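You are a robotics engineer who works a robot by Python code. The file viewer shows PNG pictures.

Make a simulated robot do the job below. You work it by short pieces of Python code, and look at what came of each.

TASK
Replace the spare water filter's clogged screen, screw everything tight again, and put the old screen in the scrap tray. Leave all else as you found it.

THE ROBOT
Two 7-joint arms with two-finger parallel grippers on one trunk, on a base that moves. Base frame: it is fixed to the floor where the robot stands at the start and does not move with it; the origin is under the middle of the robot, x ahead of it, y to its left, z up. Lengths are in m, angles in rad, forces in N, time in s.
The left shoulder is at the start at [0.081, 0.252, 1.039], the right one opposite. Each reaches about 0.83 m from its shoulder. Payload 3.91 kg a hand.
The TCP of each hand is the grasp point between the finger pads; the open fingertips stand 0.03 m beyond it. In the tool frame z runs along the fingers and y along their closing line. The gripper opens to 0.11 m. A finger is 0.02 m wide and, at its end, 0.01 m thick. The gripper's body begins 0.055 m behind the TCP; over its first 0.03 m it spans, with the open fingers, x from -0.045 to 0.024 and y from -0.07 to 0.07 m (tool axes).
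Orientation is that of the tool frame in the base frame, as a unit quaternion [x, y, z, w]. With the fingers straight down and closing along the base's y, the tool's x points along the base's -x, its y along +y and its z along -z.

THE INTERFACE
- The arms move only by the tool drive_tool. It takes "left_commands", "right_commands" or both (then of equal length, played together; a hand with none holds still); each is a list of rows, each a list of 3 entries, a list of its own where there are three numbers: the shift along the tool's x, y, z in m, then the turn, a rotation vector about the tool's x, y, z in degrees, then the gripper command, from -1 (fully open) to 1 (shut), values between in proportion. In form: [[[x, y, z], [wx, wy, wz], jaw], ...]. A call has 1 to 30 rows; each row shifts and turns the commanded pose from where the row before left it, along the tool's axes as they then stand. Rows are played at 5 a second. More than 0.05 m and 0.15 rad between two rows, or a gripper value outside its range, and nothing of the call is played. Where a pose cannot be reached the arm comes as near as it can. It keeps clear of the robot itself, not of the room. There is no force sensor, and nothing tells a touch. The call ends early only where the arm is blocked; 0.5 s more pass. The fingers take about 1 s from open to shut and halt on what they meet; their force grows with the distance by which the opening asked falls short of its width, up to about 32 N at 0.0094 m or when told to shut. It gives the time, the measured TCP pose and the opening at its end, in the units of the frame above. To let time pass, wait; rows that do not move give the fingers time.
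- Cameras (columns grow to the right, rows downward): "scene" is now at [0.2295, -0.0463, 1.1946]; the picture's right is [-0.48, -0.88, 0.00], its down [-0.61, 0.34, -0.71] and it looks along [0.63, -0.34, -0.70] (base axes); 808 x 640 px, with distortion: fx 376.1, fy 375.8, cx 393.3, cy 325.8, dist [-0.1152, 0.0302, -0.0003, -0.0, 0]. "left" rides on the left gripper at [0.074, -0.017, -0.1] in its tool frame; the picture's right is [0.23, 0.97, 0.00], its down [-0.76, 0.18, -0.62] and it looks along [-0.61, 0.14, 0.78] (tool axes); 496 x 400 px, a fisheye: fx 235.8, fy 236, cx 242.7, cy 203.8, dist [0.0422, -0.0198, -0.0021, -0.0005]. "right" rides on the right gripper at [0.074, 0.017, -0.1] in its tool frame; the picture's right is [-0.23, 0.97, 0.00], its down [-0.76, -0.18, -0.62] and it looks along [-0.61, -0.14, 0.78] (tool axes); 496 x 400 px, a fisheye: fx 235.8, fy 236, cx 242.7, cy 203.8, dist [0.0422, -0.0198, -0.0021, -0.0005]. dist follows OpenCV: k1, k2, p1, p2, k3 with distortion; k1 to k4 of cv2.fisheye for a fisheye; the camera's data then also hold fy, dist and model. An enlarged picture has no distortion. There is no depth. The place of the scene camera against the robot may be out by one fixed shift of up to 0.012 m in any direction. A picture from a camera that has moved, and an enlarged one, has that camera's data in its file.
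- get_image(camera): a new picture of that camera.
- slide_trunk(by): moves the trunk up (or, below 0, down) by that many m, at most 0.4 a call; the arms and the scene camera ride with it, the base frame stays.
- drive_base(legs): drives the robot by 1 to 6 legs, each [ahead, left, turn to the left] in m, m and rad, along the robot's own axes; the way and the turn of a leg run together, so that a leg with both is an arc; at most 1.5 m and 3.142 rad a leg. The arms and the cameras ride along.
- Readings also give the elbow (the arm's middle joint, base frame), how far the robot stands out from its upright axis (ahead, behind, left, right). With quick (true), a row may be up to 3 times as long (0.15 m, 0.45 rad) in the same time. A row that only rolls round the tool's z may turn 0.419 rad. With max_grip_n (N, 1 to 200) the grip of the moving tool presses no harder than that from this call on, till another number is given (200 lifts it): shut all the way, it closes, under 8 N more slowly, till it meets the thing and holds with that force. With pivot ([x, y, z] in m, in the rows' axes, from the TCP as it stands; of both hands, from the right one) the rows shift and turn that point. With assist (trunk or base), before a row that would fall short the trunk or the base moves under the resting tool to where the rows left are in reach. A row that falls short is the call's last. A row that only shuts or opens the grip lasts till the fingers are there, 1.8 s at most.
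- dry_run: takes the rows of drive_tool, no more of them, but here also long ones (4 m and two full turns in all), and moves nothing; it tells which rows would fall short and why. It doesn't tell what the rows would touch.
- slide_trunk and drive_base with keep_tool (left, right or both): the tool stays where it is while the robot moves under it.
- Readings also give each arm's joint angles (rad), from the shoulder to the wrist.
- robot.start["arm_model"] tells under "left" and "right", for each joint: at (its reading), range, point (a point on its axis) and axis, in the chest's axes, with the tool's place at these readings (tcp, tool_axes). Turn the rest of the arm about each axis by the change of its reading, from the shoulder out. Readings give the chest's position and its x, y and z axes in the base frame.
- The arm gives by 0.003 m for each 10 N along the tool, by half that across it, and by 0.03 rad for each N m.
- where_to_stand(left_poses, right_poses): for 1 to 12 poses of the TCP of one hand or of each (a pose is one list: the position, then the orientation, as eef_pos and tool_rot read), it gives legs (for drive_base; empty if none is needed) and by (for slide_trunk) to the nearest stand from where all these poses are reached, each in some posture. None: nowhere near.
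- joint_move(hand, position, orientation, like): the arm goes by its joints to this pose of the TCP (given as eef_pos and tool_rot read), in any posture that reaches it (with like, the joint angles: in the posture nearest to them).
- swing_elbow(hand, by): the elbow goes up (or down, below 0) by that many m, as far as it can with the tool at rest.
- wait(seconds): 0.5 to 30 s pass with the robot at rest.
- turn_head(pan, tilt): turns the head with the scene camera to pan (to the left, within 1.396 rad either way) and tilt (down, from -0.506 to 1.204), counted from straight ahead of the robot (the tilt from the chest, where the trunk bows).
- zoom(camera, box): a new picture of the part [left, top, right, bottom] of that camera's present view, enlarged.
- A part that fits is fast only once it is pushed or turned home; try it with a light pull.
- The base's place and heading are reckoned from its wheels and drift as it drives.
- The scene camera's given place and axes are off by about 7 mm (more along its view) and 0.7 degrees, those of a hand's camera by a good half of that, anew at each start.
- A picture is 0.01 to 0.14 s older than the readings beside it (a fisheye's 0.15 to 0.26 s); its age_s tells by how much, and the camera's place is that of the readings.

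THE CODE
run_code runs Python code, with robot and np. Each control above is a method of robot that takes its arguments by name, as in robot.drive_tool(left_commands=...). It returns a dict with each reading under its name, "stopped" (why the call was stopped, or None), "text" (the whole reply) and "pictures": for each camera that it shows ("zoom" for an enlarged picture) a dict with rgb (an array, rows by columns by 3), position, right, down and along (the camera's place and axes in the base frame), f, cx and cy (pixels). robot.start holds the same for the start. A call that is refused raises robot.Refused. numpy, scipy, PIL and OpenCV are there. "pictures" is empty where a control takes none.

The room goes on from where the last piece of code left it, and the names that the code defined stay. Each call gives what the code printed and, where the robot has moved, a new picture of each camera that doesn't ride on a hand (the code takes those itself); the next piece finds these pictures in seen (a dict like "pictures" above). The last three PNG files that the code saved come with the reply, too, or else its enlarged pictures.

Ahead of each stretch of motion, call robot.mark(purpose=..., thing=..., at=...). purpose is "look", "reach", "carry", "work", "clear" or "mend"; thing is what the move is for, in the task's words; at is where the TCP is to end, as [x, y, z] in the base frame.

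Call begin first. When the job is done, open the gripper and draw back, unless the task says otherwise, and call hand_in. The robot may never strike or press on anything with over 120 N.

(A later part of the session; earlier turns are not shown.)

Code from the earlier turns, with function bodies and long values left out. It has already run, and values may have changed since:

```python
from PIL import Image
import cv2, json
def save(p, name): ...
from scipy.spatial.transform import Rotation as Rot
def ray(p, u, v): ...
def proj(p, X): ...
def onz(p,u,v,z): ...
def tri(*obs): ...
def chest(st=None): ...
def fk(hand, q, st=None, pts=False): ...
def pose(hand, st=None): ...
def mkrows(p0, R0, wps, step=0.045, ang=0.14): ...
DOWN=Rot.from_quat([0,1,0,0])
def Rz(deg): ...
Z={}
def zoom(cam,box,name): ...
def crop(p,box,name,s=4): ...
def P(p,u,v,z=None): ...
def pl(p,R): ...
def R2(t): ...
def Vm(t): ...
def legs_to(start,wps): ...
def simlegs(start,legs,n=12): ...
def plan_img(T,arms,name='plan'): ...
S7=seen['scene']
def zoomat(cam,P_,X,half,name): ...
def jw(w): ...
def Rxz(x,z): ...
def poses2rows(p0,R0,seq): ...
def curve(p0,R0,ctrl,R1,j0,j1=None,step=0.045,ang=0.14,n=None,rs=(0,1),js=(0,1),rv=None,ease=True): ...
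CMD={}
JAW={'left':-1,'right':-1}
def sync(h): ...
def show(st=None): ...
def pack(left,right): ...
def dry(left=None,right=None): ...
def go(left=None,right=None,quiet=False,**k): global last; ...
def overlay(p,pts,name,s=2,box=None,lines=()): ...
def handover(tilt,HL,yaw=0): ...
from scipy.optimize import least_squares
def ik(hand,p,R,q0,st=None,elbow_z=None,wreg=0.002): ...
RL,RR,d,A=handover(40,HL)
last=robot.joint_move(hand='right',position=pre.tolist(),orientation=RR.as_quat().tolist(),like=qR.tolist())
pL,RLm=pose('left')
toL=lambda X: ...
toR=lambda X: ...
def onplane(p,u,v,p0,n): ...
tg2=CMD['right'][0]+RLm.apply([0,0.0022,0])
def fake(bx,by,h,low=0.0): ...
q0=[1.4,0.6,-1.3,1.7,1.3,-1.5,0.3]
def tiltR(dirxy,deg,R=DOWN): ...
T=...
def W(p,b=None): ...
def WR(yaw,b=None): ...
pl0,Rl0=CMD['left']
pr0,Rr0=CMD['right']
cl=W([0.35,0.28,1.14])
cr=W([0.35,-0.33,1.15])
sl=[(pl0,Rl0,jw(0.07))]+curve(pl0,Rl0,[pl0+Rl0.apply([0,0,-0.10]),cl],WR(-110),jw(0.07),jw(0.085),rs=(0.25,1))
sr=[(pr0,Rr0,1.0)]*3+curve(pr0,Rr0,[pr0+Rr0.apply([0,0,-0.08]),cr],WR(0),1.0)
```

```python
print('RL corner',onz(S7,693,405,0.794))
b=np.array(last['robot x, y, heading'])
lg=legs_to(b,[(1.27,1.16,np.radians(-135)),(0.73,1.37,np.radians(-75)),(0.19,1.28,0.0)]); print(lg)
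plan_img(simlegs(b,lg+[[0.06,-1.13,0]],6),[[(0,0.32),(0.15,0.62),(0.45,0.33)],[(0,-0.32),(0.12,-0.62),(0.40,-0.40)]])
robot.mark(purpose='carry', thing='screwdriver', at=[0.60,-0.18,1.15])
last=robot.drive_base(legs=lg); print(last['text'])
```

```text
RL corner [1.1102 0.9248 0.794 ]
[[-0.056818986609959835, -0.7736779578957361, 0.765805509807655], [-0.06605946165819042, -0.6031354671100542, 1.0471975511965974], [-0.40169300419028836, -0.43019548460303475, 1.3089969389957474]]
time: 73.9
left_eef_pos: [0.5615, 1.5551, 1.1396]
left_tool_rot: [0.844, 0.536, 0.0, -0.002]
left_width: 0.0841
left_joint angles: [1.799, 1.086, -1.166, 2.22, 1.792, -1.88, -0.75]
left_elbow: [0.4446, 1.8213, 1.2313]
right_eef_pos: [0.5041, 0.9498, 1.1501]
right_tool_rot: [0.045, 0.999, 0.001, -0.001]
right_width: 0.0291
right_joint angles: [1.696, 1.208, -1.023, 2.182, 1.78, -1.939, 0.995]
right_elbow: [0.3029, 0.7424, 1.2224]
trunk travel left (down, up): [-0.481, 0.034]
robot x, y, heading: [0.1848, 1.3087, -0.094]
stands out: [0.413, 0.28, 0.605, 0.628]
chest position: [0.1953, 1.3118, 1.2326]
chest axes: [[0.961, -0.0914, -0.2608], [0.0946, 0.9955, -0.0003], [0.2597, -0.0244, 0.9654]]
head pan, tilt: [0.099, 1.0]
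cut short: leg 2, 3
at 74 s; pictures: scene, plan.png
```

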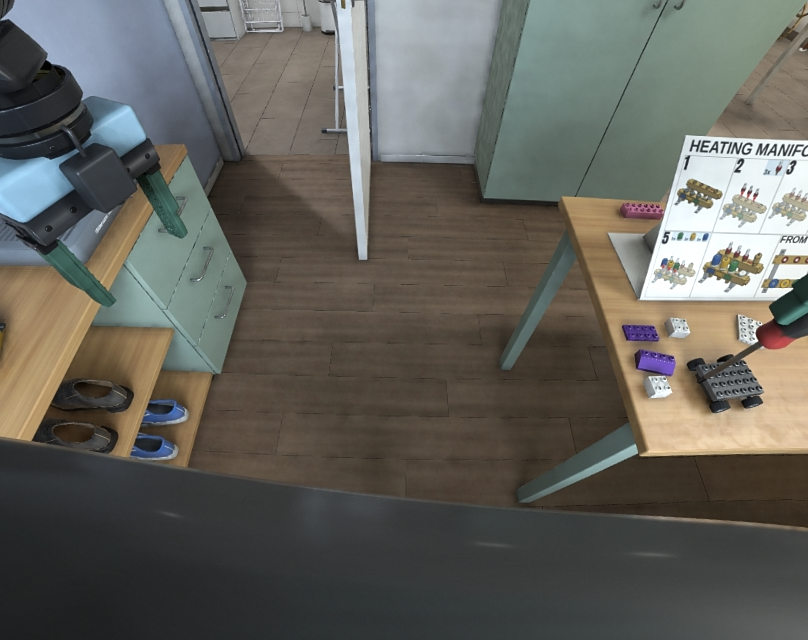

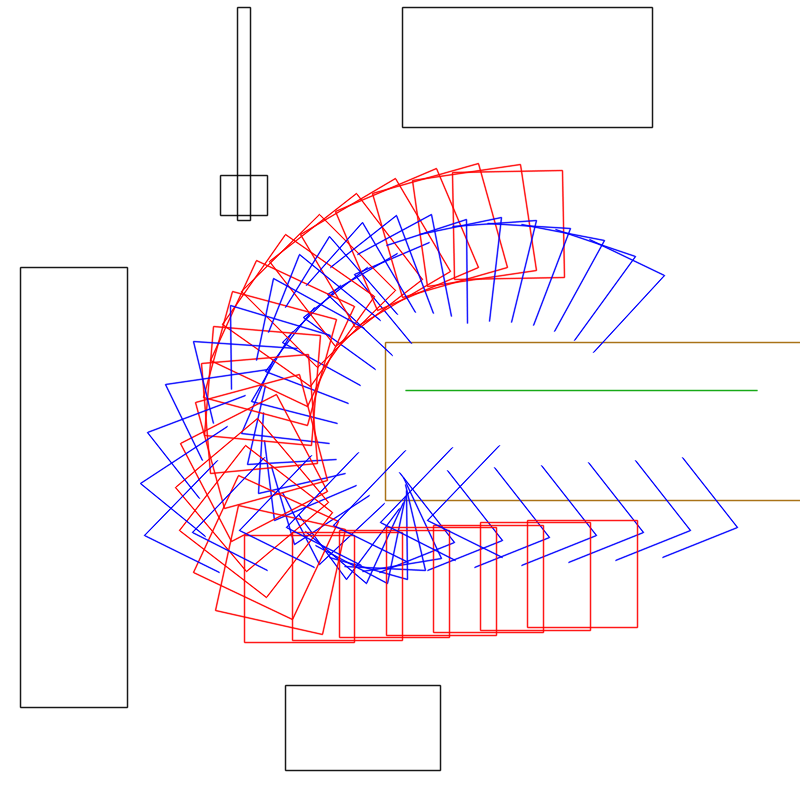

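```python
S13=seen['scene']
FL=onz(S13,641,456,0.794); RLc=onz(S13,560,197,0.794); F2=onz(S13,806,453,0.794); print(FL,RLc,F2, onz(S13,362,260,0))
ang=np.arctan2(*(RLc-FL)[[1,0]]); print('bench heading',np.degrees(ang), np.degrees(np.arctan2(*(FL-F2)[[1,0]]))-90)
```

```text
[0.4511 0.9149 0.794 ] [1.0762 0.898  0.794 ] [0.4464 0.622  0.794 ] [1.59   1.4671 0.    ]
bench heading -1.5468127933233233 -0.9009123949594482
at 74 s; pictures: none, as the robot has not moved
```

```python
b=np.array(last['robot x, y, heading'])
lg=legs_to(b,[(0.22,0.16,-0.02)]); print(lg)
last=robot.drive_base(legs=lg); print(last['text'])
```

```text
[[0.10060623705839807, -1.1450903818930216, 0.07399999999999984]]
time: 84.3
left_eef_pos: [0.5702, 0.4211, 1.1413]
left_tool_rot: [0.831, 0.557, -0.001, -0.002]
left_width: 0.0841
left_joint angles: [1.799, 1.084, -1.166, 2.22, 1.792, -1.88, -0.75]
left_elbow: [0.4442, 0.6803, 1.2308]
right_eef_pos: [0.5442, -0.1859, 1.1501]
right_tool_rot: [0.02, 1.0, 0.001, -0.001]
right_width: 0.0291
right_joint angles: [1.696, 1.208, -1.023, 2.182, 1.782, -1.939, 0.995]
right_elbow: [0.3547, -0.4002, 1.2225]
trunk travel left (down, up): [-0.481, 0.034]
robot x, y, heading: [0.2101, 0.1639, -0.049]
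stands out: [0.413, 0.28, 0.606, 0.628]
chest position: [0.2177, 0.1595, 1.2333]
chest axes: [[0.9646, -0.0418, -0.2604], [0.0432, 0.9991, -0.0004], [0.2602, -0.0109, 0.9655]]
head pan, tilt: [0.099, 1.0]
at 84 s; pictures: scene
```

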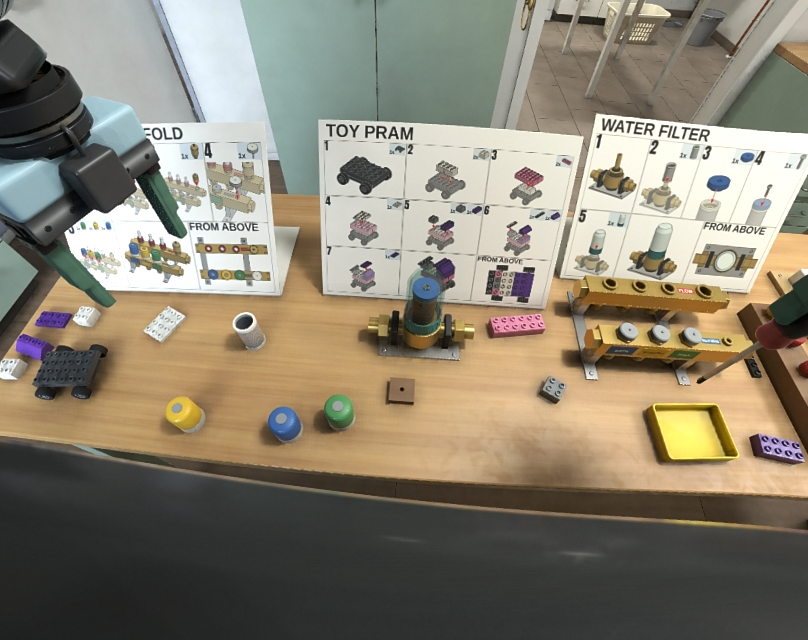

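```python
import pickle
DB=[]
def snap(cam,box=None,name=None,tag=''):
    if box is None: p=robot.get_image(camera=cam)['pictures'][cam]
    else: p=robot.zoom(camera=cam,box=[int(round(x)) for x in box])['pictures']['zoom']
    p['cam']=cam; p['t']=last['time']; p['tag']=tag
    if cam!='scene': p['w']=last[cam+'_width']
    DB.append(p)
    if name: save(p,name+'.png'); Z[name]=p
    return p
S14=snap('scene'); L14=snap('left'); R14=snap('right')
snap('scene',[358,255,493,365],'F14')
print(onz(S14,427,286,0.925), onz(S14,245,321,0.86))
crop(L14,(0,0,496,400),'L14',2); crop(R14,(0,0,496,400),'R14',2)
```

```text
[0.709  0.1309 0.925 ] [0.6705 0.43   0.86  ]
at 84 s; pictures: F14.png, L14.png, R14.png
```

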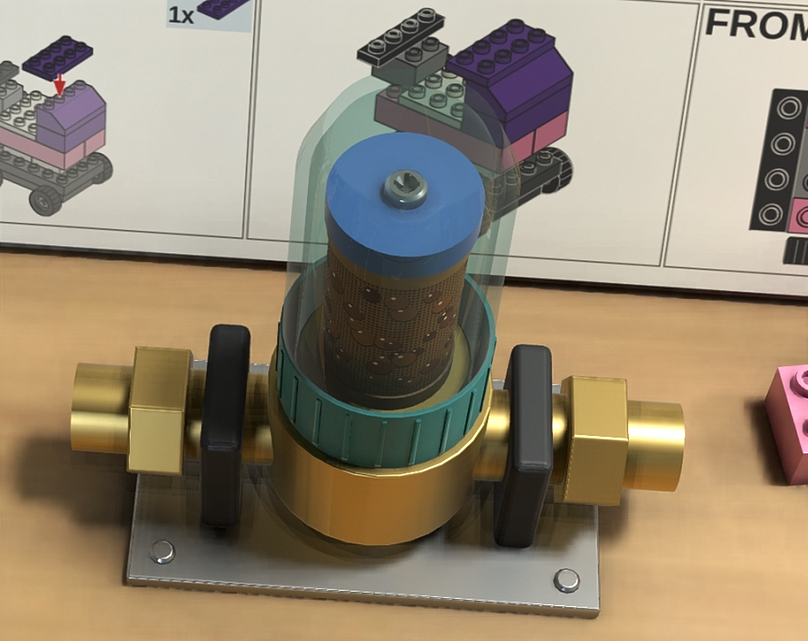

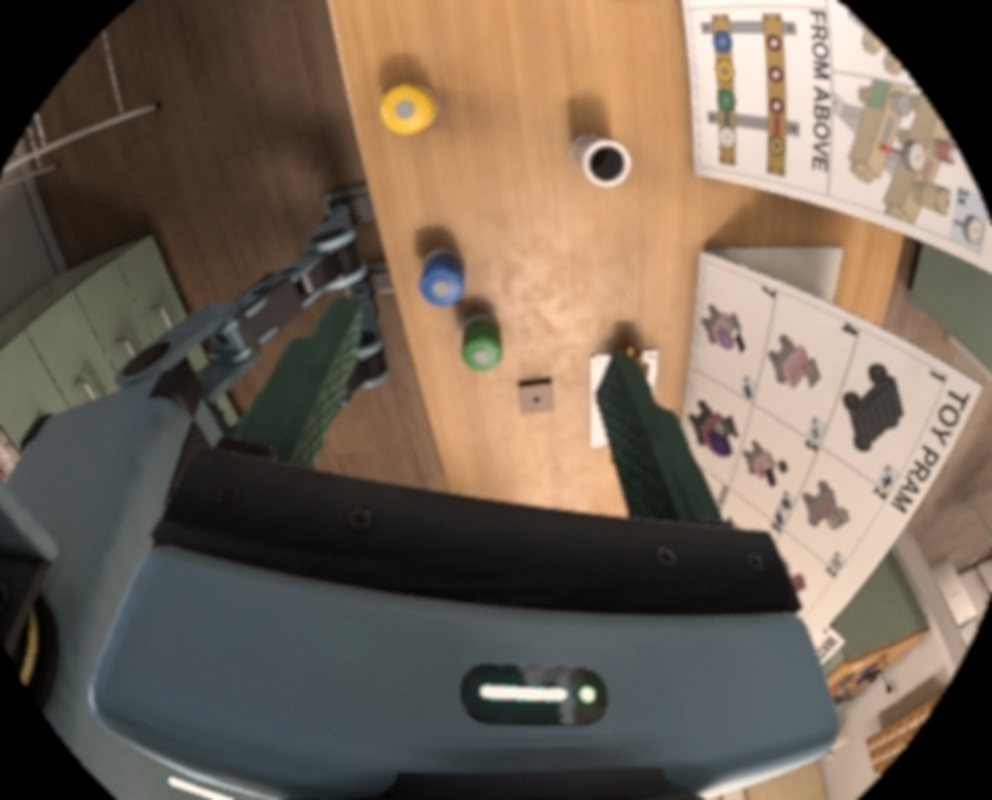

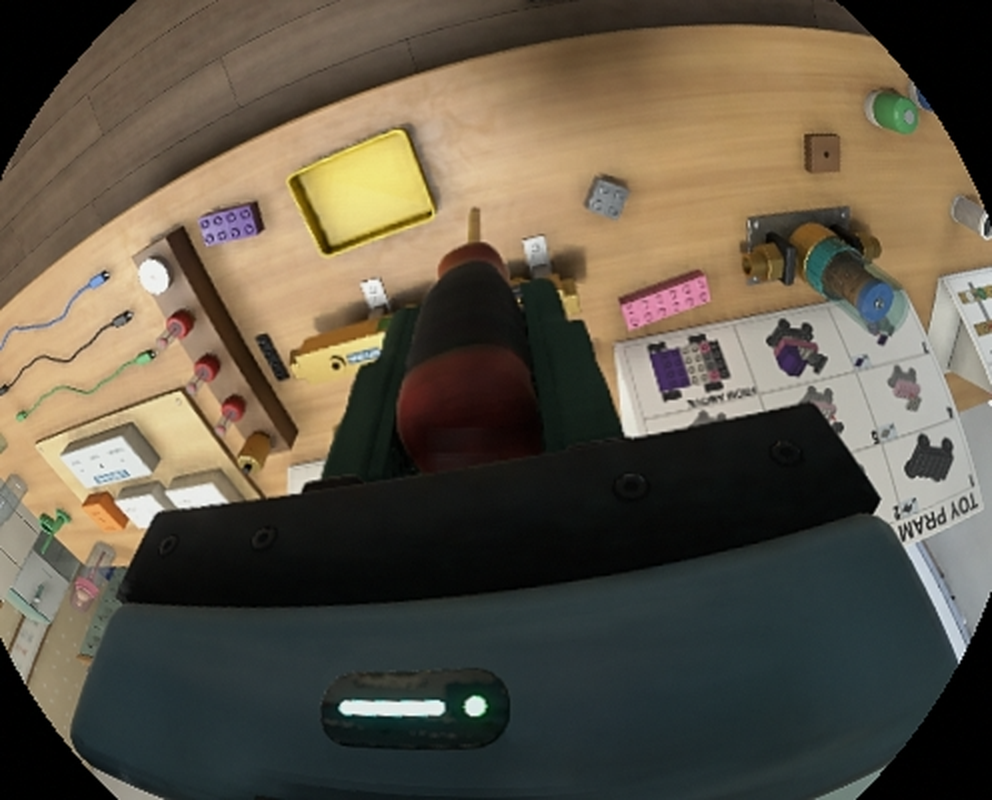

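```python
from scipy.ndimage import map_coordinates, gaussian_filter
COR={c:np.zeros(6) for c in ('scene','left','right')}   # shift (cam axes, m), turn (cam axes, rad)
NOISE={}
def camM(p):
    M=np.c_[p['right'],p['down'],p['along']]; U,_,Vt=np.linalg.svd(M); return U@Vt
def fix(p,cor=None,noise=True):
    c=COR[p['cam']].copy() if cor is None else cor
    if cor is None and noise: c=c+NOISE.get((p['cam'],p['t']),0)
    M=camM(p); M2=M@Rot.from_rotvec(c[3:]).as_matrix()
    q=dict(p); q['position']=np.array(p['position'])+M@c[:3]; q['right'],q['down'],q['along']=M2.T; return q
def projN(p,X):
    c=(np.asarray(X)-p['position'])@np.c_[p['right'],p['down'],p['along']]
    assert p.get('dist') is None
    return np.stack([p['cx']+p['f']*c[...,0]/c[...,2],p['cy']+p['f']*c[...,1]/c[...,2]],-1)
def basis(n):
    n=np.array(n,float)/np.linalg.norm(n); e1=np.cross(n,[1,0,0.]) if abs(n[0])<0.99 else np.array([0,1.,0]); e1/=np.linalg.norm(e1); return e1,np.cross(n,e1)
def rect(p,X,n,r,res):
    e1,e2=basis(n); g=np.arange(-int(r/res),int(r/res)+1)*res
    G=X+g[None,:,None]*e1+g[:,None,None]*e2
    uv=projN(p,G); im=p['rgb'].astype(np.float32)
    return cv2.remap(im,uv[...,0].astype(np.float32),uv[...,1].astype(np.float32),cv2.INTER_CUBIC,borderMode=cv2.BORDER_REPLICATE)
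LM={}; OBS=[]
S14f=fix(S14)
for nm,uv,z,r in (('yel',(178,403),0.845,0.011),('blu',(284,418),0.845,0.011),('grn',(339,407),0.845,0.011),('hole',(401,389),0.806,0.009),('boltL',(385,347),0.80,0.006),('boltR',(453,352),0.80,0.006),('mb1',(592,374),0.80,0.007),('mb2',(684,379),0.80,0.007),('new',(245,321),0.86,0.020)):
    LM[nm]=dict(X=onz(S14,*uv,z),n=np.array([0,0,1.]),r=r)
def sheet(b0,b1,lean=27):
    A_=onz(S14,*b0,0.797); B_=onz(S14,*b1,0.797); e=(B_-A_)/np.linalg.norm(B_-A_); h=np.cross(e,[0,0,1.]); h*=-np.sign(h[0])
    return A_,h*np.cos(np.radians(lean))+np.array([0,0,np.sin(np.radians(lean))])
for nm,(b0,b1),uvs in (('pram',((324,294),(547,307)),[(365,176),(445,180),(528,186),(364,230),(440,232),(518,238),(364,275),(511,284),(356,132)]),('man',((30,288),(281,293)),[(232,262),(160,252),(234,185),(213,228)]),('wf',((560,278),(750,293)),[(612,178),(658,190),(726,259),(595,252)])):
    A_,n_=sheet(b0,b1)
    for i,uv in enumerate(uvs): LM[f'{nm}{i}']=dict(X=onplane(S14,*uv,A_,n_),n=n_,r=0.028)
def lmshot(cam,full,X,r):
    f=fix(full); u,v=proj(f,X); H,Wd=full['rgb'].shape[:2]
    dv=X-f['position']; dist=np.linalg.norm(dv)
    if dv@f['along']/dist<0.5 or not(8<u<Wd-8 and 8<v<H-8): return None
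    half=max(full['f']*(r+0.025)/dist*1.2,22 if cam!='scene' else 55); hv=half*H/Wd if cam=='scene' else half
    return snap(cam,[max(0,u-half),max(0,v-hv),min(Wd,u+half),min(H,v+hv)],tag='lm')
for nm,lm in LM.items():
    p=lmshot('scene',S14,lm['X'],lm['r']); lm['ref']=p; lm['uv']=projN(p,lm['X'])
    OBS.append(dict(lm=nm,p=p,uv=lm['uv'],sc=1.0))
def match(lm,p,search=0.02,show=False):
    f=fix(p); ref=fix(lm['ref']); X0=onplane(ref,*lm['uv'],lm['X'],lm['n']); res=lm['r']/40
    T=rect(ref,X0,lm['n'],lm['r'],res); I=rect(f,X0,lm['n'],lm['r']+search,res)
    g=lambda A:(lambda G:gaussian_filter(G,1.2)-gaussian_filter(G,10))(A.mean(2)).astype(np.float32)
    Tb=rect(ref,X0,lm['n'],lm['r']*1.5,res); k=(Tb.shape[0]-T.shape[0])//2; Tg=g(Tb)[k:k+T.shape[0],k:k+T.shape[0]]
    C=cv2.matchTemplate(g(I),Tg,cv2.TM_CCOEFF_NORMED); j,i=np.unravel_index(np.argmax(C),C.shape)
    if min(i,j)==0 or max(i,j)==C.shape[0]-1: return None,0,T,I
    di=0.5*(C[j,i-1]-C[j,i+1])/(C[j,i-1]-2*C[j,i]+C[j,i+1]); dj=0.5*(C[j-1,i]-C[j+1,i])/(C[j-1,i]-2*C[j,i]+C[j+1,i])
    c=(C.shape[0]-1)/2; e1,e2=basis(lm['n']); X1=X0+(i+di-c)*res*e1+(j+dj-c)*res*e2
    return projN(f,X1),float(C[j,i]),T,I[j:j+T.shape[0],i:i+T.shape[0]]
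def observe(cam,thr=0.7,search=0.02,sheetname=None):
    full=snap(cam); out=[]; tiles=[]
    for nm,lm in LM.items():
        dv=fix(full)['position']-lm['X']
        if dv@lm['n']/np.linalg.norm(dv)<0.35: continue
        p=lmshot(cam,full,lm['X'],lm['r'])
        if p is None: continue
        uv,sc,T,I=match(lm,p,search)
        if uv is not None and sc>thr:
            OBS.append(dict(lm=nm,p=p,uv=uv,sc=sc)); out.append(f'{nm}:{sc:.2f}'); tiles.append(np.vstack([T[:80,:80],I[:80,:80]]))
    print(cam,out)
    if sheetname and tiles: Image.fromarray(np.clip(np.hstack(tiles),0,255).astype(np.uint8)).save(sheetname+'.png')
    return full
observe('left',sheetname='mL'); observe('right',sheetname='mR')
overlay(S14,[lm['X'] for lm in LM.values()],'ov',1)
```

```text
left ['grn:0.75', 'hole:0.98', 'new:0.87', 'pram0:0.93', 'pram1:0.91', 'pram3:0.93', 'pram4:0.94', 'pram6:0.94', 'pram8:0.93', 'man0:0.96', 'man3:0.96']
right ['hole:0.95', 'mb1:0.85', 'mb2:0.85', 'pram0:0.96', 'pram3:0.96', 'pram6:0.81', 'pram7:0.96', 'pram8:0.95']
at 84 s; pictures: mL.png, mR.png, ov.png
```

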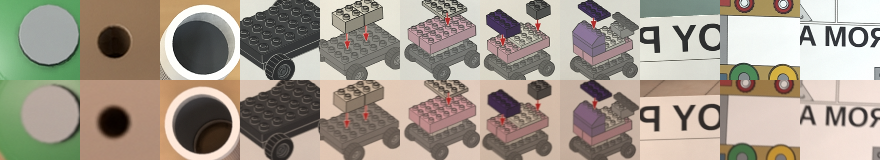

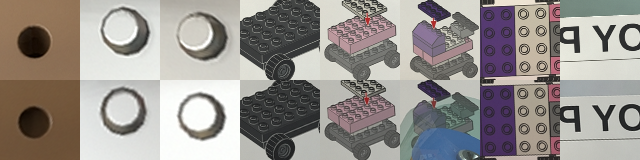

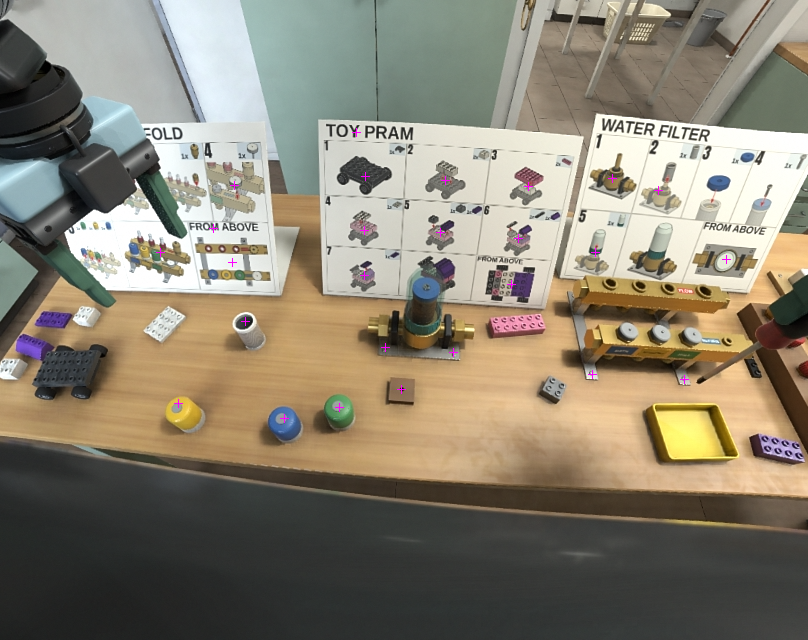

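```python
TOOLOBS=[]   # (picture, uv, world point, sigma m)
def BA(verbose=True):
    names=[n for n in LM if sum(o['lm']==n for o in OBS)>=2]; ob=[o for o in OBS if o['lm'] in names]
    keys=sorted({(o['p']['cam'],o['p']['t']) for o in ob}); cams=['scene','left','right']
    x0=np.concatenate([COR[c] for c in cams]+[NOISE.get(k,np.zeros(6)) for k in keys]+[LM[n]['X'] for n in names])
    ni=18; li=18+6*len(keys)
    Ms=np.array([camM(o['p']) for o in ob]); Ps=np.array([o['p']['position'] for o in ob])
    ci=np.array([cams.index(o['p']['cam']) for o in ob]); ki=np.array([keys.index((o['p']['cam'],o['p']['t'])) for o in ob]); xi=np.array([names.index(o['lm']) for o in ob])
    D=np.array([[(o['uv'][0]-o['p']['cx'])/o['p']['f'],(o['uv'][1]-o['p']['cy'])/o['p']['f'],1] for o in ob]); D/=np.linalg.norm(D,axis=1)[:,None]
    sig=np.array([0.0003 if o['p']['cam']=='scene' else 0.0004 for o in ob])
    def parts(x):
        C=x[:18].reshape(3,6); N=x[ni:li].reshape(-1,6); X=x[li:].reshape(-1,3)
        c=C[ci]+N[ki]; o=Ps+np.einsum('nij,nj->ni',Ms,c[:,:3]); d=np.einsum('nij,nj->ni',Ms,Rot.from_rotvec(c[:,3:]).apply(D))
        v=X[xi]-o; return C,N,X,v-d*np.sum(v*d,1)[:,None]
    def f(x):
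        C,N,X,e=parts(x); e=e/sig[:,None]; nr=np.linalg.norm(e,axis=1); e=e*np.sqrt(1/(1+(nr/3)**2)**0.5)[:,None]
        out=[e.ravel(),C[0]/np.r_[[0.008]*3,[0.01]*3],C[1]/np.r_[[0.003]*3,[0.006]*3],C[2]/np.r_[[0.003]*3,[0.006]*3],(N/np.r_[[0.0004]*3,[0.0018]*3]).ravel()]
        for p,uv,Xw,s in TOOLOBS:
            o,d=ray(fix(p,C[cams.index(p['cam'])]),*uv); v=Xw-o; out.append((v-d*(v@d))/s)
        return np.concatenate(out)
    s=least_squares(f,x0,x_scale=1e-3,method='lm'); C,N,X,e=parts(s.x)
    for i,c in enumerate(cams): COR[c]=C[i].copy()
    for i,k in enumerate(keys): NOISE[k]=N[i].copy()
    for i,n in enumerate(names): LM[n]['X']=X[i].copy()
    cov=np.linalg.inv(s.jac.T@s.jac); sd=np.sqrt(np.diag(cov))
    if verbose:
        for i,c in enumerate(cams): print(c,'mm',np.round(C[i,:3]*1000,1),'deg',np.round(np.degrees(C[i,3:]),2),'sd',np.round(sd[6*i:6*i+3]*1000,1),np.round(np.degrees(sd[6*i+3:6*i+6]),2))
        en=np.linalg.norm(e,axis=1)*1000; print('n',len(ob),'rms mm',np.sqrt(np.mean(en**2)).round(2),'worst',[(ob[i]['lm'],ob[i]['p']['cam'],round(en[i],1)) for i in np.argsort(-en)[:4]])
        for n in ('hole','new','grn','mb1','screw'):
            if n in names: i=names.index(n); print(n,X[i],np.round(sd[li+3*i:li+3*i+3]*1000,1))
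BA()
snap('right',[200,100,340,240],'Rfing'); snap('left',[140,110,350,260],'Lfing')
snap('right',[365,80,475,190],'Rfil')
```

```text
scene mm [-6.8  0.  12.2] deg [-0.08  0.62 -0.44] sd [2.8 4.4 2.7] [0.38 0.26 0.23]
left mm [-2.7  1.5 -1.8] deg [-0.06 -0.03  0.06] sd [2.4 2.8 2.6] [0.25 0.24 0.25]
right mm [-0.8  1.1  2. ] deg [ 0.1  -0.09  0.27] sd [2.9 2.5 2.4] [0.27 0.24 0.22]
n 33 rms mm 0.07 worst [('pram3', 'left', np.float64(0.2)), ('pram3', 'right', np.float64(0.2)), ('pram6', 'left', np.float64(0.1)), ('pram8', 'left', np.float64(0.1))]
hole [0.5858 0.163  0.8137] [2.9 2.7 4.2]
new [0.6681 0.4236 0.859 ] [3.  3.1 4. ]
grn [0.5351 0.2508 0.8534] [2.7 2.7 3.8]
mb1 [ 0.6332 -0.1614  0.8062] [3.2 3.6 5. ]
at 84 s; pictures: Rfing.png, Lfing.png, Rfil.png
```

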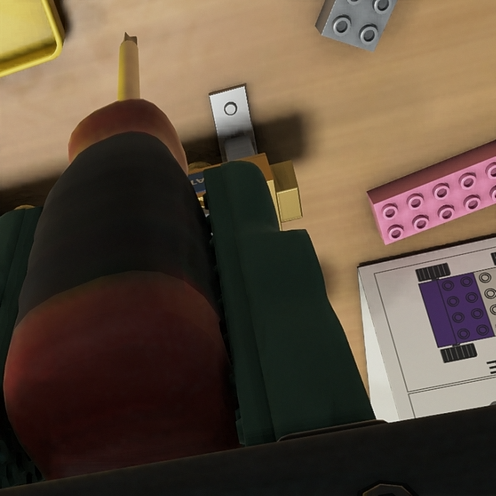

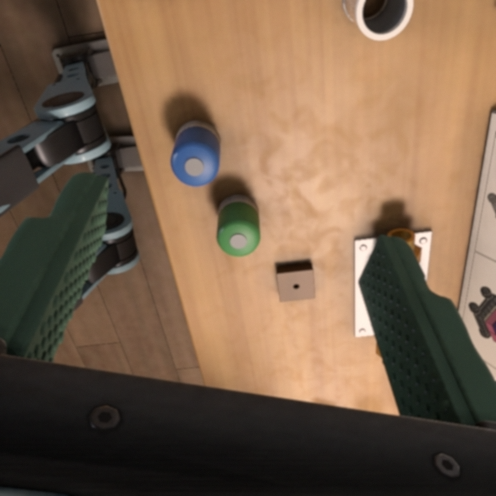

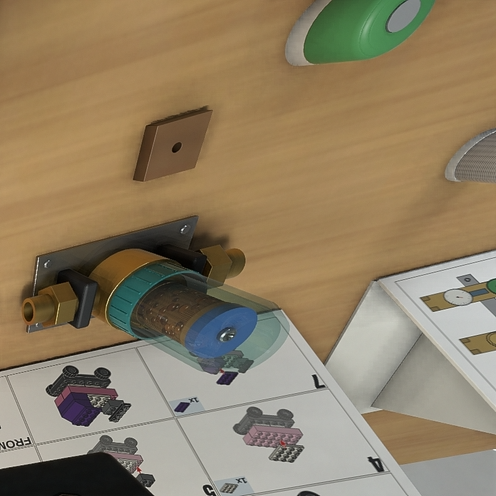

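```python
def toolpic(p,cam):
    # a hand picture put in its own tool frame
    q=dict(p); q['cam']=cam; s=1 if cam=='right' else -1
    return q
def tool_of(p,st):
    return pose(p['cam'],st)
# nominal mount from a present picture
MOUNT={}
for cam,p in (('left',L14),('right',R14)):
    pt,Rt=pose(cam); MOUNT[cam]=(Rt.inv().apply(p['position']-pt),Rt.inv().as_matrix()@camM(p)); print(cam,MOUNT[cam])
def intool(p,cam=None):
    cam=cam or p['cam']; q=dict(p); q['cam']=cam; q['t']=-1
    q['position']=MOUNT[cam][0]; q['right'],q['down'],q['along']=MOUNT[cam][1].T; return q
for nm,cam,w in (('R10z','right',0.11),('R11a','right',0.0546),('Lfing','left',0.0841),('L8z','left',0.0696)):
    q=intool(Z[nm],cam)
    overlay(fix(q),[[x,y*w/2,0.029] for x in (-0.01,0.01) for y in (-1,1)],'ov_'+nm,2)
ims=[Image.open(f'ov_{n}.png') for n in ('R11a','Lfing')]
```

```text
left (array([ 0.076 , -0.0168, -0.1005]), array([[ 0.228 , -0.7611, -0.6072],
       [ 0.9737,  0.178 ,  0.1425],
       [-0.0004, -0.6237,  0.7817]]))
right (array([ 0.0741,  0.0175, -0.1018]), array([[-0.2278, -0.7606, -0.608 ],
       [ 0.9737, -0.1762, -0.1443],
       [ 0.0026, -0.6249,  0.7807]]))
at 84 s; pictures: ov_R11a.png, ov_Lfing.png, ov_L8z.png
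```

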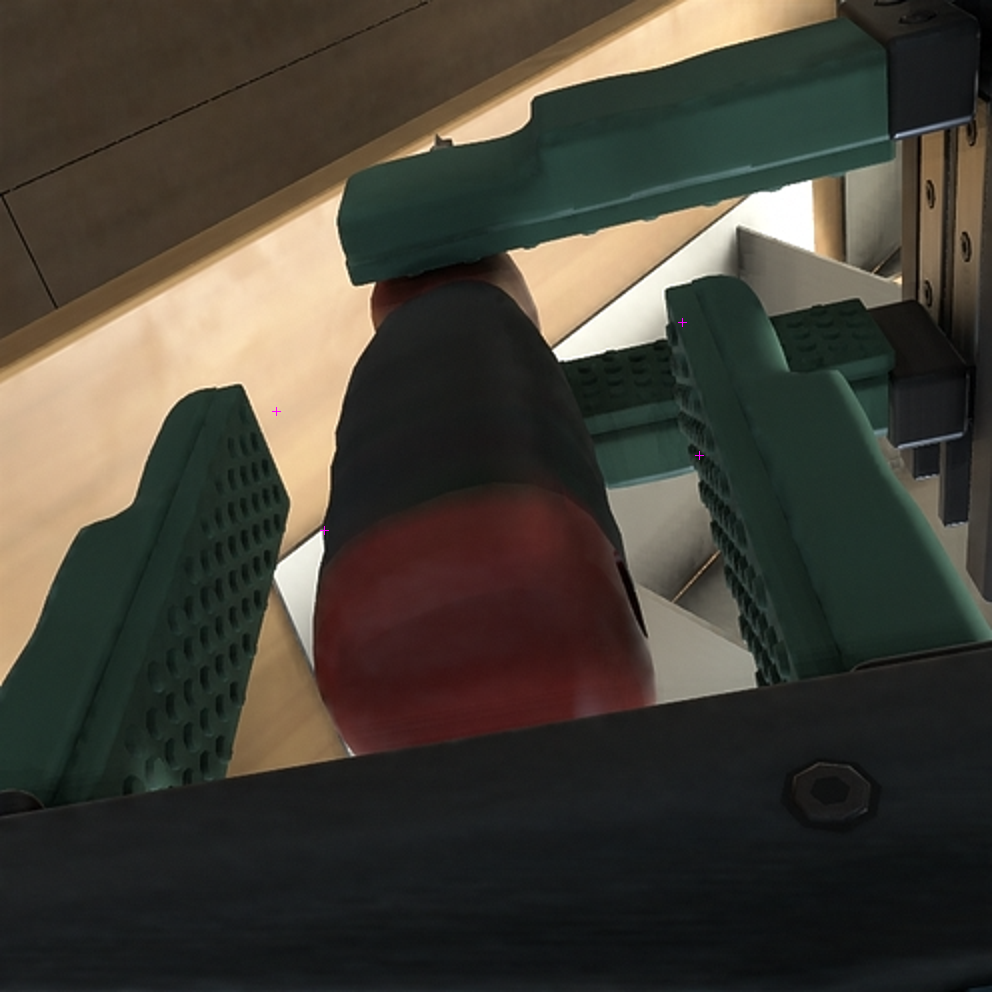

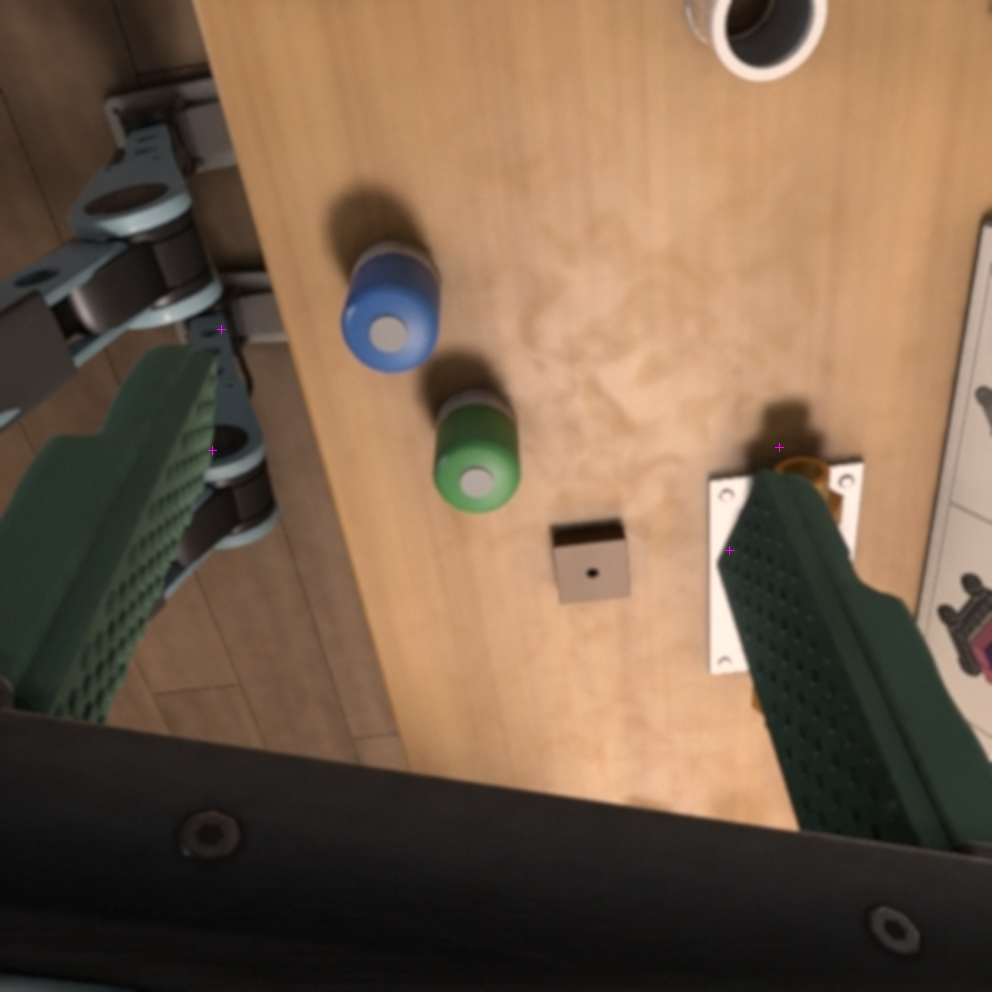

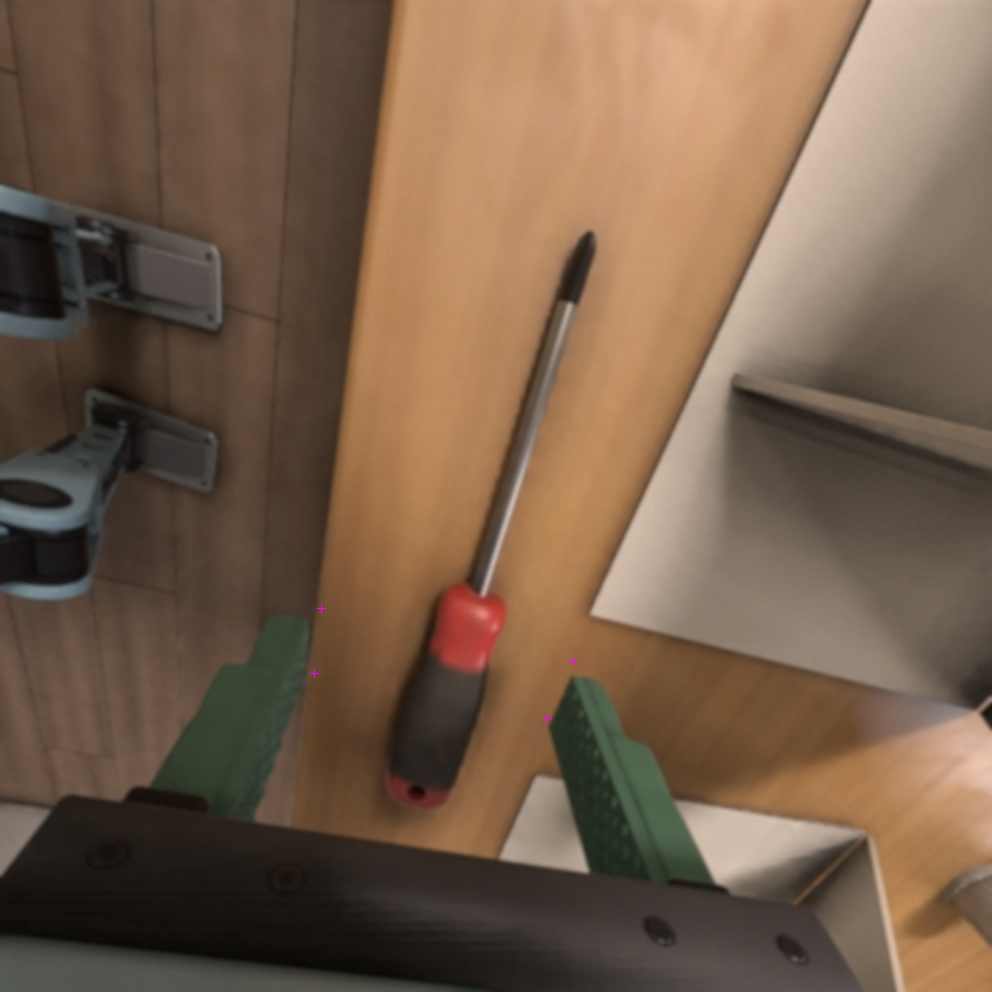

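```python
for cam in ('left','right','scene'):
    Pp=np.array([p['position'] for p in DB if p['cam']==cam]); print(cam,len(Pp),Pp.mean(0),Pp.std(0)*1000)
print(pose('left')[0],pose('right')[0])
for h in ('left','right'): print(h,'fk',fk(h,last[h+'_joint angles'])[0])
for cam,s in (('left',1),('right',-1)):
    a_=np.radians(13.2)*s; t_=np.radians(38.55)
    rt=np.array([np.sin(a_),np.cos(a_),0]); al=np.array([-np.sin(t_)*np.cos(a_),np.sin(t_)*np.sin(a_),np.cos(t_)])
    MOUNT[cam]=(np.array([0.074,-0.0173*s,-0.1]),np.c_[rt,np.cross(al,rt),al]); print(MOUNT[cam][1])
TOOLOBS=[]
for nm,cam,w,uvs in (('R10z','right',0.11,{(1,-1):(24,214),(-1,-1):(55.5,270),(1,1):(446.5,118),(-1,1):(446,193)}),
                     ('R11a','right',0.0546,{(1,-1):(121.5,192.5),(-1,-1):(145,250),(1,1):(333.5,144)}),
                     ('Lfing','left',0.0841,{(1,-1):(109,176),(1,1):(380,236),(-1,1):(359,282)}),
                     ('L8z','left',0.0696,{(1,-1):(154.5,309.5),(1,1):(286.5,338.5),(-1,1):(275,363)})):
    q=intool(Z[nm],cam)
    for (sx,sy),uv in uvs.items(): TOOLOBS.append((q,uv,np.array([0.0095*sx,sy*(w/2+0.0005),0.029]),0.0015))
BA()
for q,uv,X,s in TOOLOBS:
    o,d=ray(fix(q),*uv); v=X-o; print(q['cam'],np.round((v-d*(v@d))*1000,1))
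X,e=tri((fix(Z['F14']),405,183),(fix(Z['Rfil']),228,335)); print('screw',X,e)
```

```text
left 27 [0.5839 0.4976 1.2419] [0. 0. 0.]
right 22 [ 0.4711 -0.1657  1.2521] [0. 0. 0.]
scene 28 [0.3429 0.1624 1.3775] [0. 0. 0.]
[0.5702 0.4211 1.1413] [ 0.5442 -0.1859  1.1501]
left fk [0.5698 0.4221 1.1421]
right fk [ 0.5433 -0.1853  1.1507]
[[ 0.2284 -0.7614 -0.6067]
 [ 0.9736  0.1786  0.1423]
 [ 0.     -0.6232  0.7821]]
[[-0.2284 -0.7614 -0.6067]
 [ 0.9736 -0.1786 -0.1423]
 [ 0.     -0.6232  0.7821]]
scene mm [-8.7 -2.  14. ] deg [ 0.05  0.54 -0.64] sd [2.  4.1 1.8] [0.38 0.23 0.19]
left mm [-1.1 -2.3 -4. ] deg [-0.08  0.19 -0.01] sd [0.9 0.9 1.7] [0.24 0.22 0.23]
right mm [2.2 5.3 4.1] deg [0.03 0.   0.05] sd [0.8 0.9 1.4] [0.26 0.2  0.16]
n 33 rms mm 0.08 worst [('pram7', 'right', np.float64(0.2)), ('pram3', 'left', np.float64(0.2)), ('pram3', 'right', np.float64(0.2)), ('pram6', 'left', np.float64(0.1))]
hole [0.5903 0.1657 0.8124] [1.6 1.4 2.1]
new [0.6717 0.4274 0.8577] [1.5 1.7 2.2]
grn [0.5391 0.2535 0.8519] [1.4 1.5 1.9]
mb1 [ 0.6394 -0.1597  0.8046] [1.9 1.4 3.4]
right [-0.2  0.2  0. ]
right [-0.1  0.  -0.1]
right [-0.7  0.1 -0.3]
right [0.4 0.3 0.1]
right [-0.2  0.  -0.1]
right [-0.6  0.1 -0.3]
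right [-0.5 -0.3 -0.2]
left [ 0.  -1.2 -0.2]
left [ 0.9  1.3 -0.1]
left [ 0.2  0.9 -0.3]
left [0.  1.4 0.2]
left [ 0.4 -1.4  0.8]
left [-0.6 -1.5  0.3]
screw [0.6948 0.1388 0.9442] [0.0002 0.0002]
at 84 s; pictures: none, as the robot has not moved
```

```python
AX=X[:2].copy()
def circ(c,r,z,n=48): return [np.array([c[0]+r*np.cos(t),c[1]+r*np.sin(t),z]) for t in np.linspace(0,2*np.pi,n+1)]
def radial(p,u,v,c=None):
    # a silhouette point of a body of revolution: nearest approach of the ray to the axis
    c=AX if c is None else c; o,d=ray(fix(p),u,v); t=((c-o[:2])@d[:2])/(d[:2]@d[:2]); Q=o+d*t; return round(np.linalg.norm(Q[:2]-c),4),round(Q[2],4)
def front(p,u,v,r,c=None):
    c=AX if c is None else c; o,d=ray(fix(p),u,v); a=d[:2]@d[:2]; b_=2*(o[:2]-c)@d[:2]; cc=(o[:2]-c)@(o[:2]-c)-r*r; t=(-b_-np.sqrt(b_*b_-4*a*cc))/(2*a); return round((o+d*t)[2],4)
F=Z['F14']
for nm,uv in (('cap L',(326,192)),('cap R',(484,200)),('bowl top L',(296,180)),('bowl top R',(522,205)),('bowl L',(286,290)),('bowl R',(503,300)),('ring L',(279,330)),('ring R',(497,340)),('scr L',(324,320)),('scr R',(460,330)),('head L',(383,186)),('head R',(428,189))): print(nm,radial(F,*uv))
print('cap top front',front(F,402,257,0.0178),'cap bottom',front(F,400,277,0.0178),'ring top',front(F,385,413,0.0275),'ring bottom',front(F,381,468,0.0275),'screen bottom',front(F,382,410,0.0175))
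Zb=snap('scene',[391,258,461,314],'F14b')
overlay(fix(F),[],'ov',2,(200,40,600,560),lines=[circ(AX,0.0178,0.940),circ(AX,0.0178,0.930),circ(AX,0.0275,0.876),circ(AX,0.0275,0.852),circ(AX,0.0255,0.945),circ(AX,0.019,0.96)])
overlay(fix(Z['Rfil']),[],'ov2',4,(80,230,310,400),lines=[circ(AX,0.0178,0.940),circ(AX,0.0178,0.930),circ(AX,0.0275,0.876),circ(AX,0.0275,0.852),circ(AX,0.0255,0.945),circ(AX,0.019,0.96)])
```

```text
cap L (np.float64(0.0194), np.float64(0.9384))
cap R (np.float64(0.02), np.float64(0.9435))
bowl top L (np.float64(0.0272), np.float64(0.9428))
bowl top R (np.float64(0.0294), np.float64(0.9452))
bowl L (np.float64(0.0277), np.float64(0.8961))
bowl R (np.float64(0.0298), np.float64(0.9052))
ring L (np.float64(0.0288), np.float64(0.8774))
ring R (np.float64(0.0305), np.float64(0.8871))
scr L (np.float64(0.0167), np.float64(0.8827))
scr R (np.float64(0.0202), np.float64(0.8872))
head L (np.float64(0.0054), np.float64(0.9424))
head R (np.float64(0.0058), np.float64(0.9436))
cap top front 0.9377 cap bottom 0.9294 ring top 0.8814 ring bottom 0.8533 screen bottom 0.8675
at 84 s; pictures: F14b.png, ov.png, ov2.png
```

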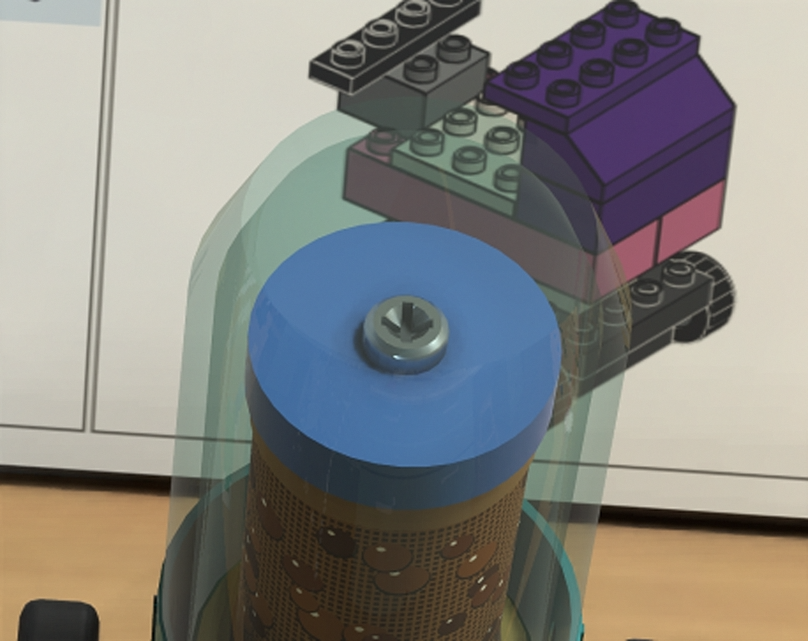

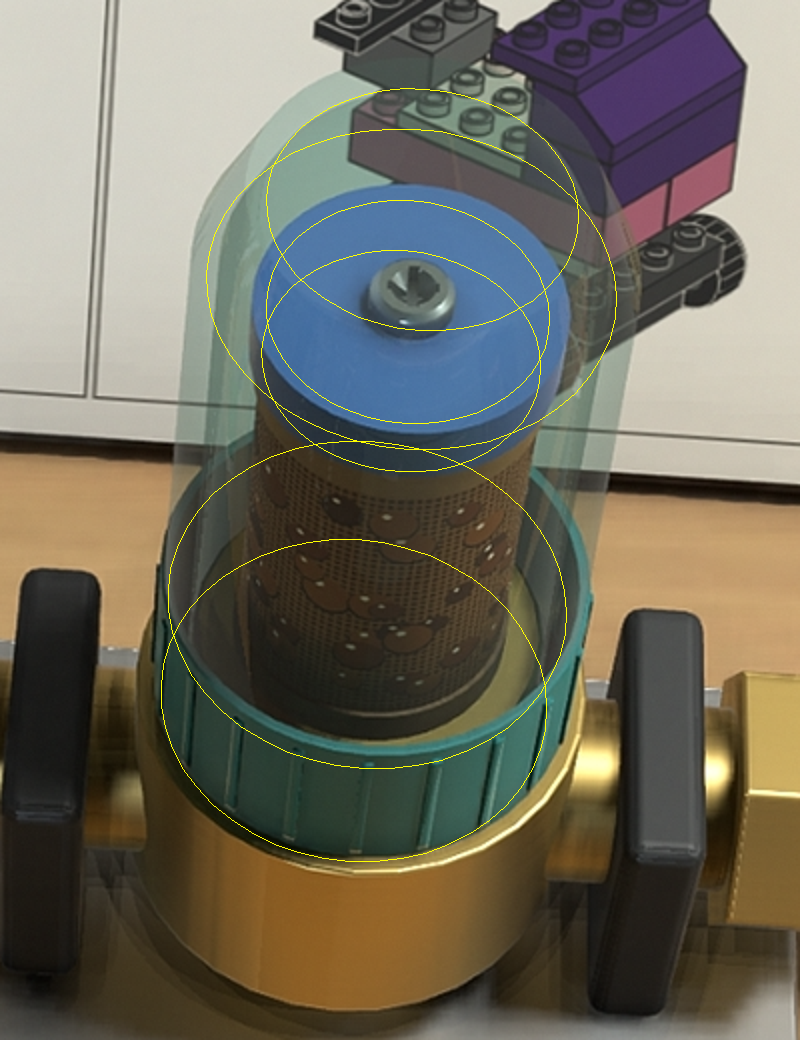

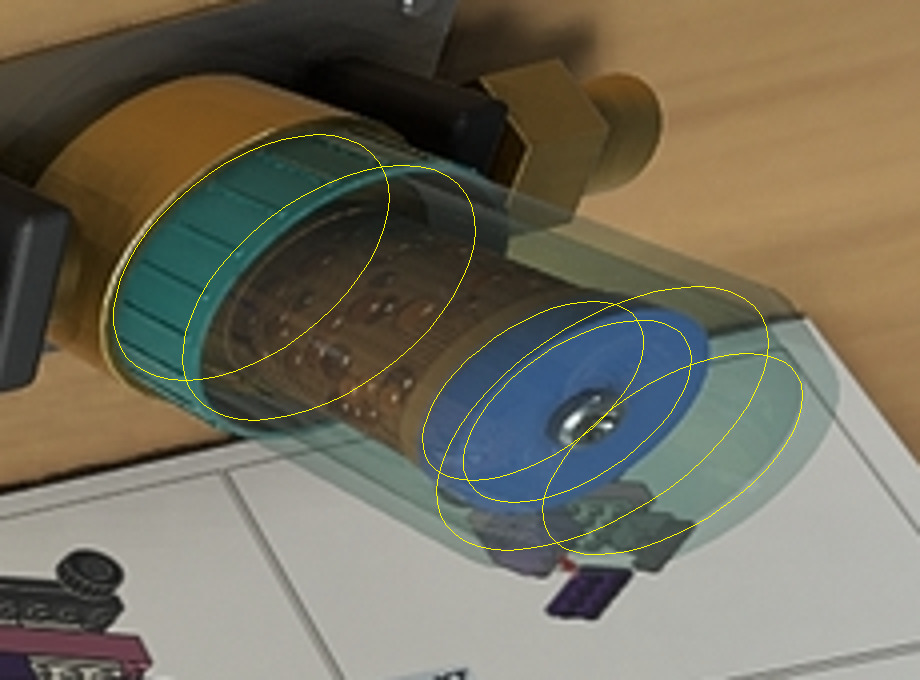

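```python
AX=np.array([0.6948,0.138])
sync('left'); sync('right')
q,e,er,mg,el=ik('left',np.r_[AX,0.925],DOWN,[1.4,0.6,-1.3,1.7,1.3,-1.5,1.0]); print(q,el)
def yaw_of(R): x=R.apply([1,0,0]); return np.degrees(np.arctan2(-x[1],-x[0]))
y0=yaw_of(CMD['left'][1]); print('yaw now',y0)
YB=np.degrees(-2.8-q[6]); print('start yaw',YB)
RB=Rz(YB)*DOWN
sl=curve(*CMD['left'],[[0.66,0.2,1.12],np.r_[AX,1.02]],RB,JAW['left'],jw(0.085),rs=(0,0.97))
if 'every' in dry(left=sl+curve(np.r_[AX,1.02],RB,[np.r_[AX,0.925]],RB,jw(0.085))):
    robot.mark(purpose='reach', thing='filter bowl', at=[*AX,0.925])
    go(left=sl)
    L15=observe('left',sheetname='mL'); BA()
    u,v=proj(fix(L15),np.r_[AX,0.93]); snap('left',[u-60,v-60,u+60,v+60],'L15z')
```

```text
[ 1.4754  0.1488 -1.4004  1.3612  1.2001 -1.6041  1.219 ] [0.5625 0.4169 1.1156]
yaw now -112.33401444918175
start yaw -230.27101495346426
rows 20 every row is in reach
left: [0.6973 0.1392 1.019 ] w=0.0841 q=[1.737, 0.173, -1.491, 1.421, 1.463, -1.621, -2.731] err(mm)=[ 2.5  1.2 -1. ] rot(deg)=[ 0.21 -0.1   0.11]
right: [ 0.5441 -0.1864  1.1501] w=0.0291 q=[1.696, 1.208, -1.025, 2.18, 1.78, -1.939, 0.995] err(mm)=[-0.1 -0.5  0. ] rot(deg)=[ 0.   -0.    0.11]
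t 88.0 chest [0.2183, 0.16, 1.2327] stopped None [("left joints allow a turn about the tool's z of", [0.175, -5.76])]
left ['grn:0.74', 'hole:0.93', 'mb1:0.80', 'pram3:0.96', 'pram6:0.91']
scene mm [-9.  -2.4 12.3] deg [ 0.13  0.3  -0.51] sd [1.8 2.9 1.4] [0.27 0.19 0.16]
left mm [-1.7 -1.6 -7.4] deg [0.19 0.32 0.03] sd [0.8 0.7 1.1] [0.13 0.14 0.15]
right mm [1.7 5.2 4.3] deg [0.03 0.23 0.2 ] sd [0.8 0.8 1.3] [0.19 0.17 0.14]
n 38 rms mm 0.11 worst [('hole', 'right', np.float64(0.2)), ('grn', 'left', np.float64(0.2)), ('pram3', 'left', np.float64(0.2)), ('pram3', 'right', np.float64(0.2))]
hole [0.5911 0.1688 0.8125] [0.7 0.6 1.3]
new [0.6726 0.4309 0.8596] [0.9 0.9 1.6]
grn [0.5398 0.2566 0.8523] [0.7 0.7 1.3]
mb1 [ 0.6403 -0.1574  0.8036] [1.1 0.9 1.4]
at 88 s; pictures: scene, mL.png, L15z.png
```

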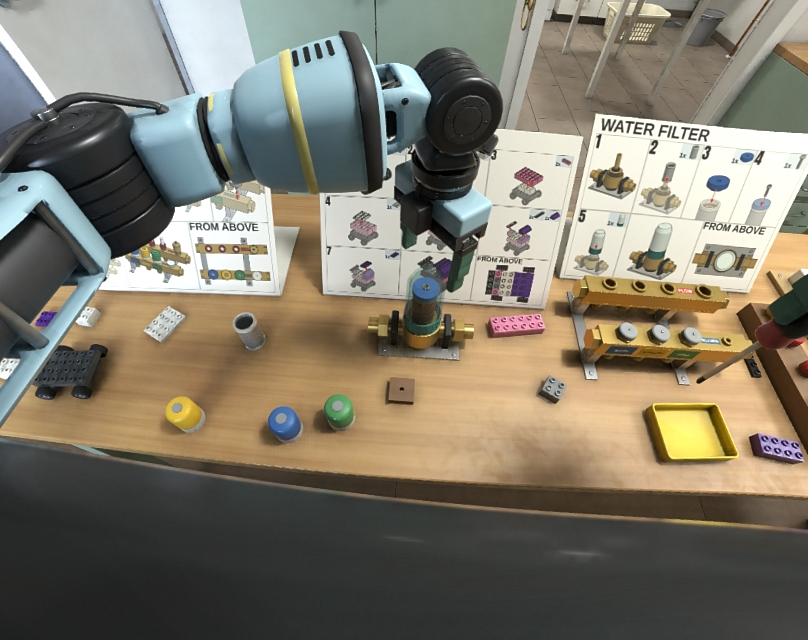

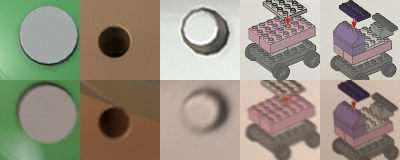

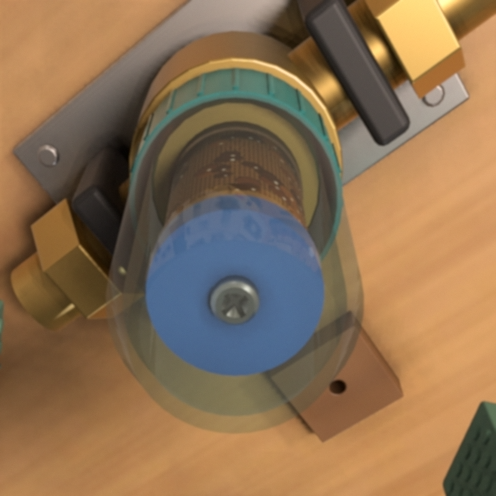

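```python
X,e=tri((fix(Z['F14b']),406,324),(fix(Z['Rfil']),229,336),(fix(Z['L15z']),235,303)); print('screw',X,e)
AX=X[:2].copy()
Lz=Z['L15z']
for nm,p,uvs in (('cap',Lz,[(146,285),(324,285)]),('bowl',Lz,[(109,305),(364,295)]),('ring',Lz,[(133,170),(343,175)]),('capS',F,[(326,192),(484,200)]),('bowlS',F,[(296,180),(522,205)]),('ringS',F,[(279,330),(497,340)])):
    print(nm,[radial(p,*uv) for uv in uvs])
def onzf(p,u,v,z): return onz(fix(p),u,v,z)
L_=[circ(AX,0.0198,0.941),circ(AX,0.0297,0.885),circ(AX,0.0297,0.857),circ(AX,0.0285,0.950),circ(AX,0.0056,0.944)]
overlay(fix(Lz),[],'ov',2,lines=L_); overlay(fix(F),[],'ov2',2,(200,40,600,560),lines=L_)
```

```text
screw [0.6955 0.1409 0.9457] [0.0003 0.0003 0.0001]
cap [(np.float64(0.0198), np.float64(0.9467)), (np.float64(0.0198), np.float64(0.9462))]
bowl [(np.float64(0.0262), np.float64(0.9639)), (np.float64(0.0274), np.float64(0.9603))]
ring [(np.float64(0.0291), np.float64(0.8863)), (np.float64(0.03), np.float64(0.8915))]
capS [(np.float64(0.0197), np.float64(0.9394)), (np.float64(0.0198), np.float64(0.944))]
bowlS [(np.float64(0.0275), np.float64(0.944)), (np.float64(0.0293), np.float64(0.9456))]
ringS [(np.float64(0.0295), np.float64(0.8786)), (np.float64(0.03), np.float64(0.8873))]
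at 88 s; pictures: ov.png, ov2.png
```

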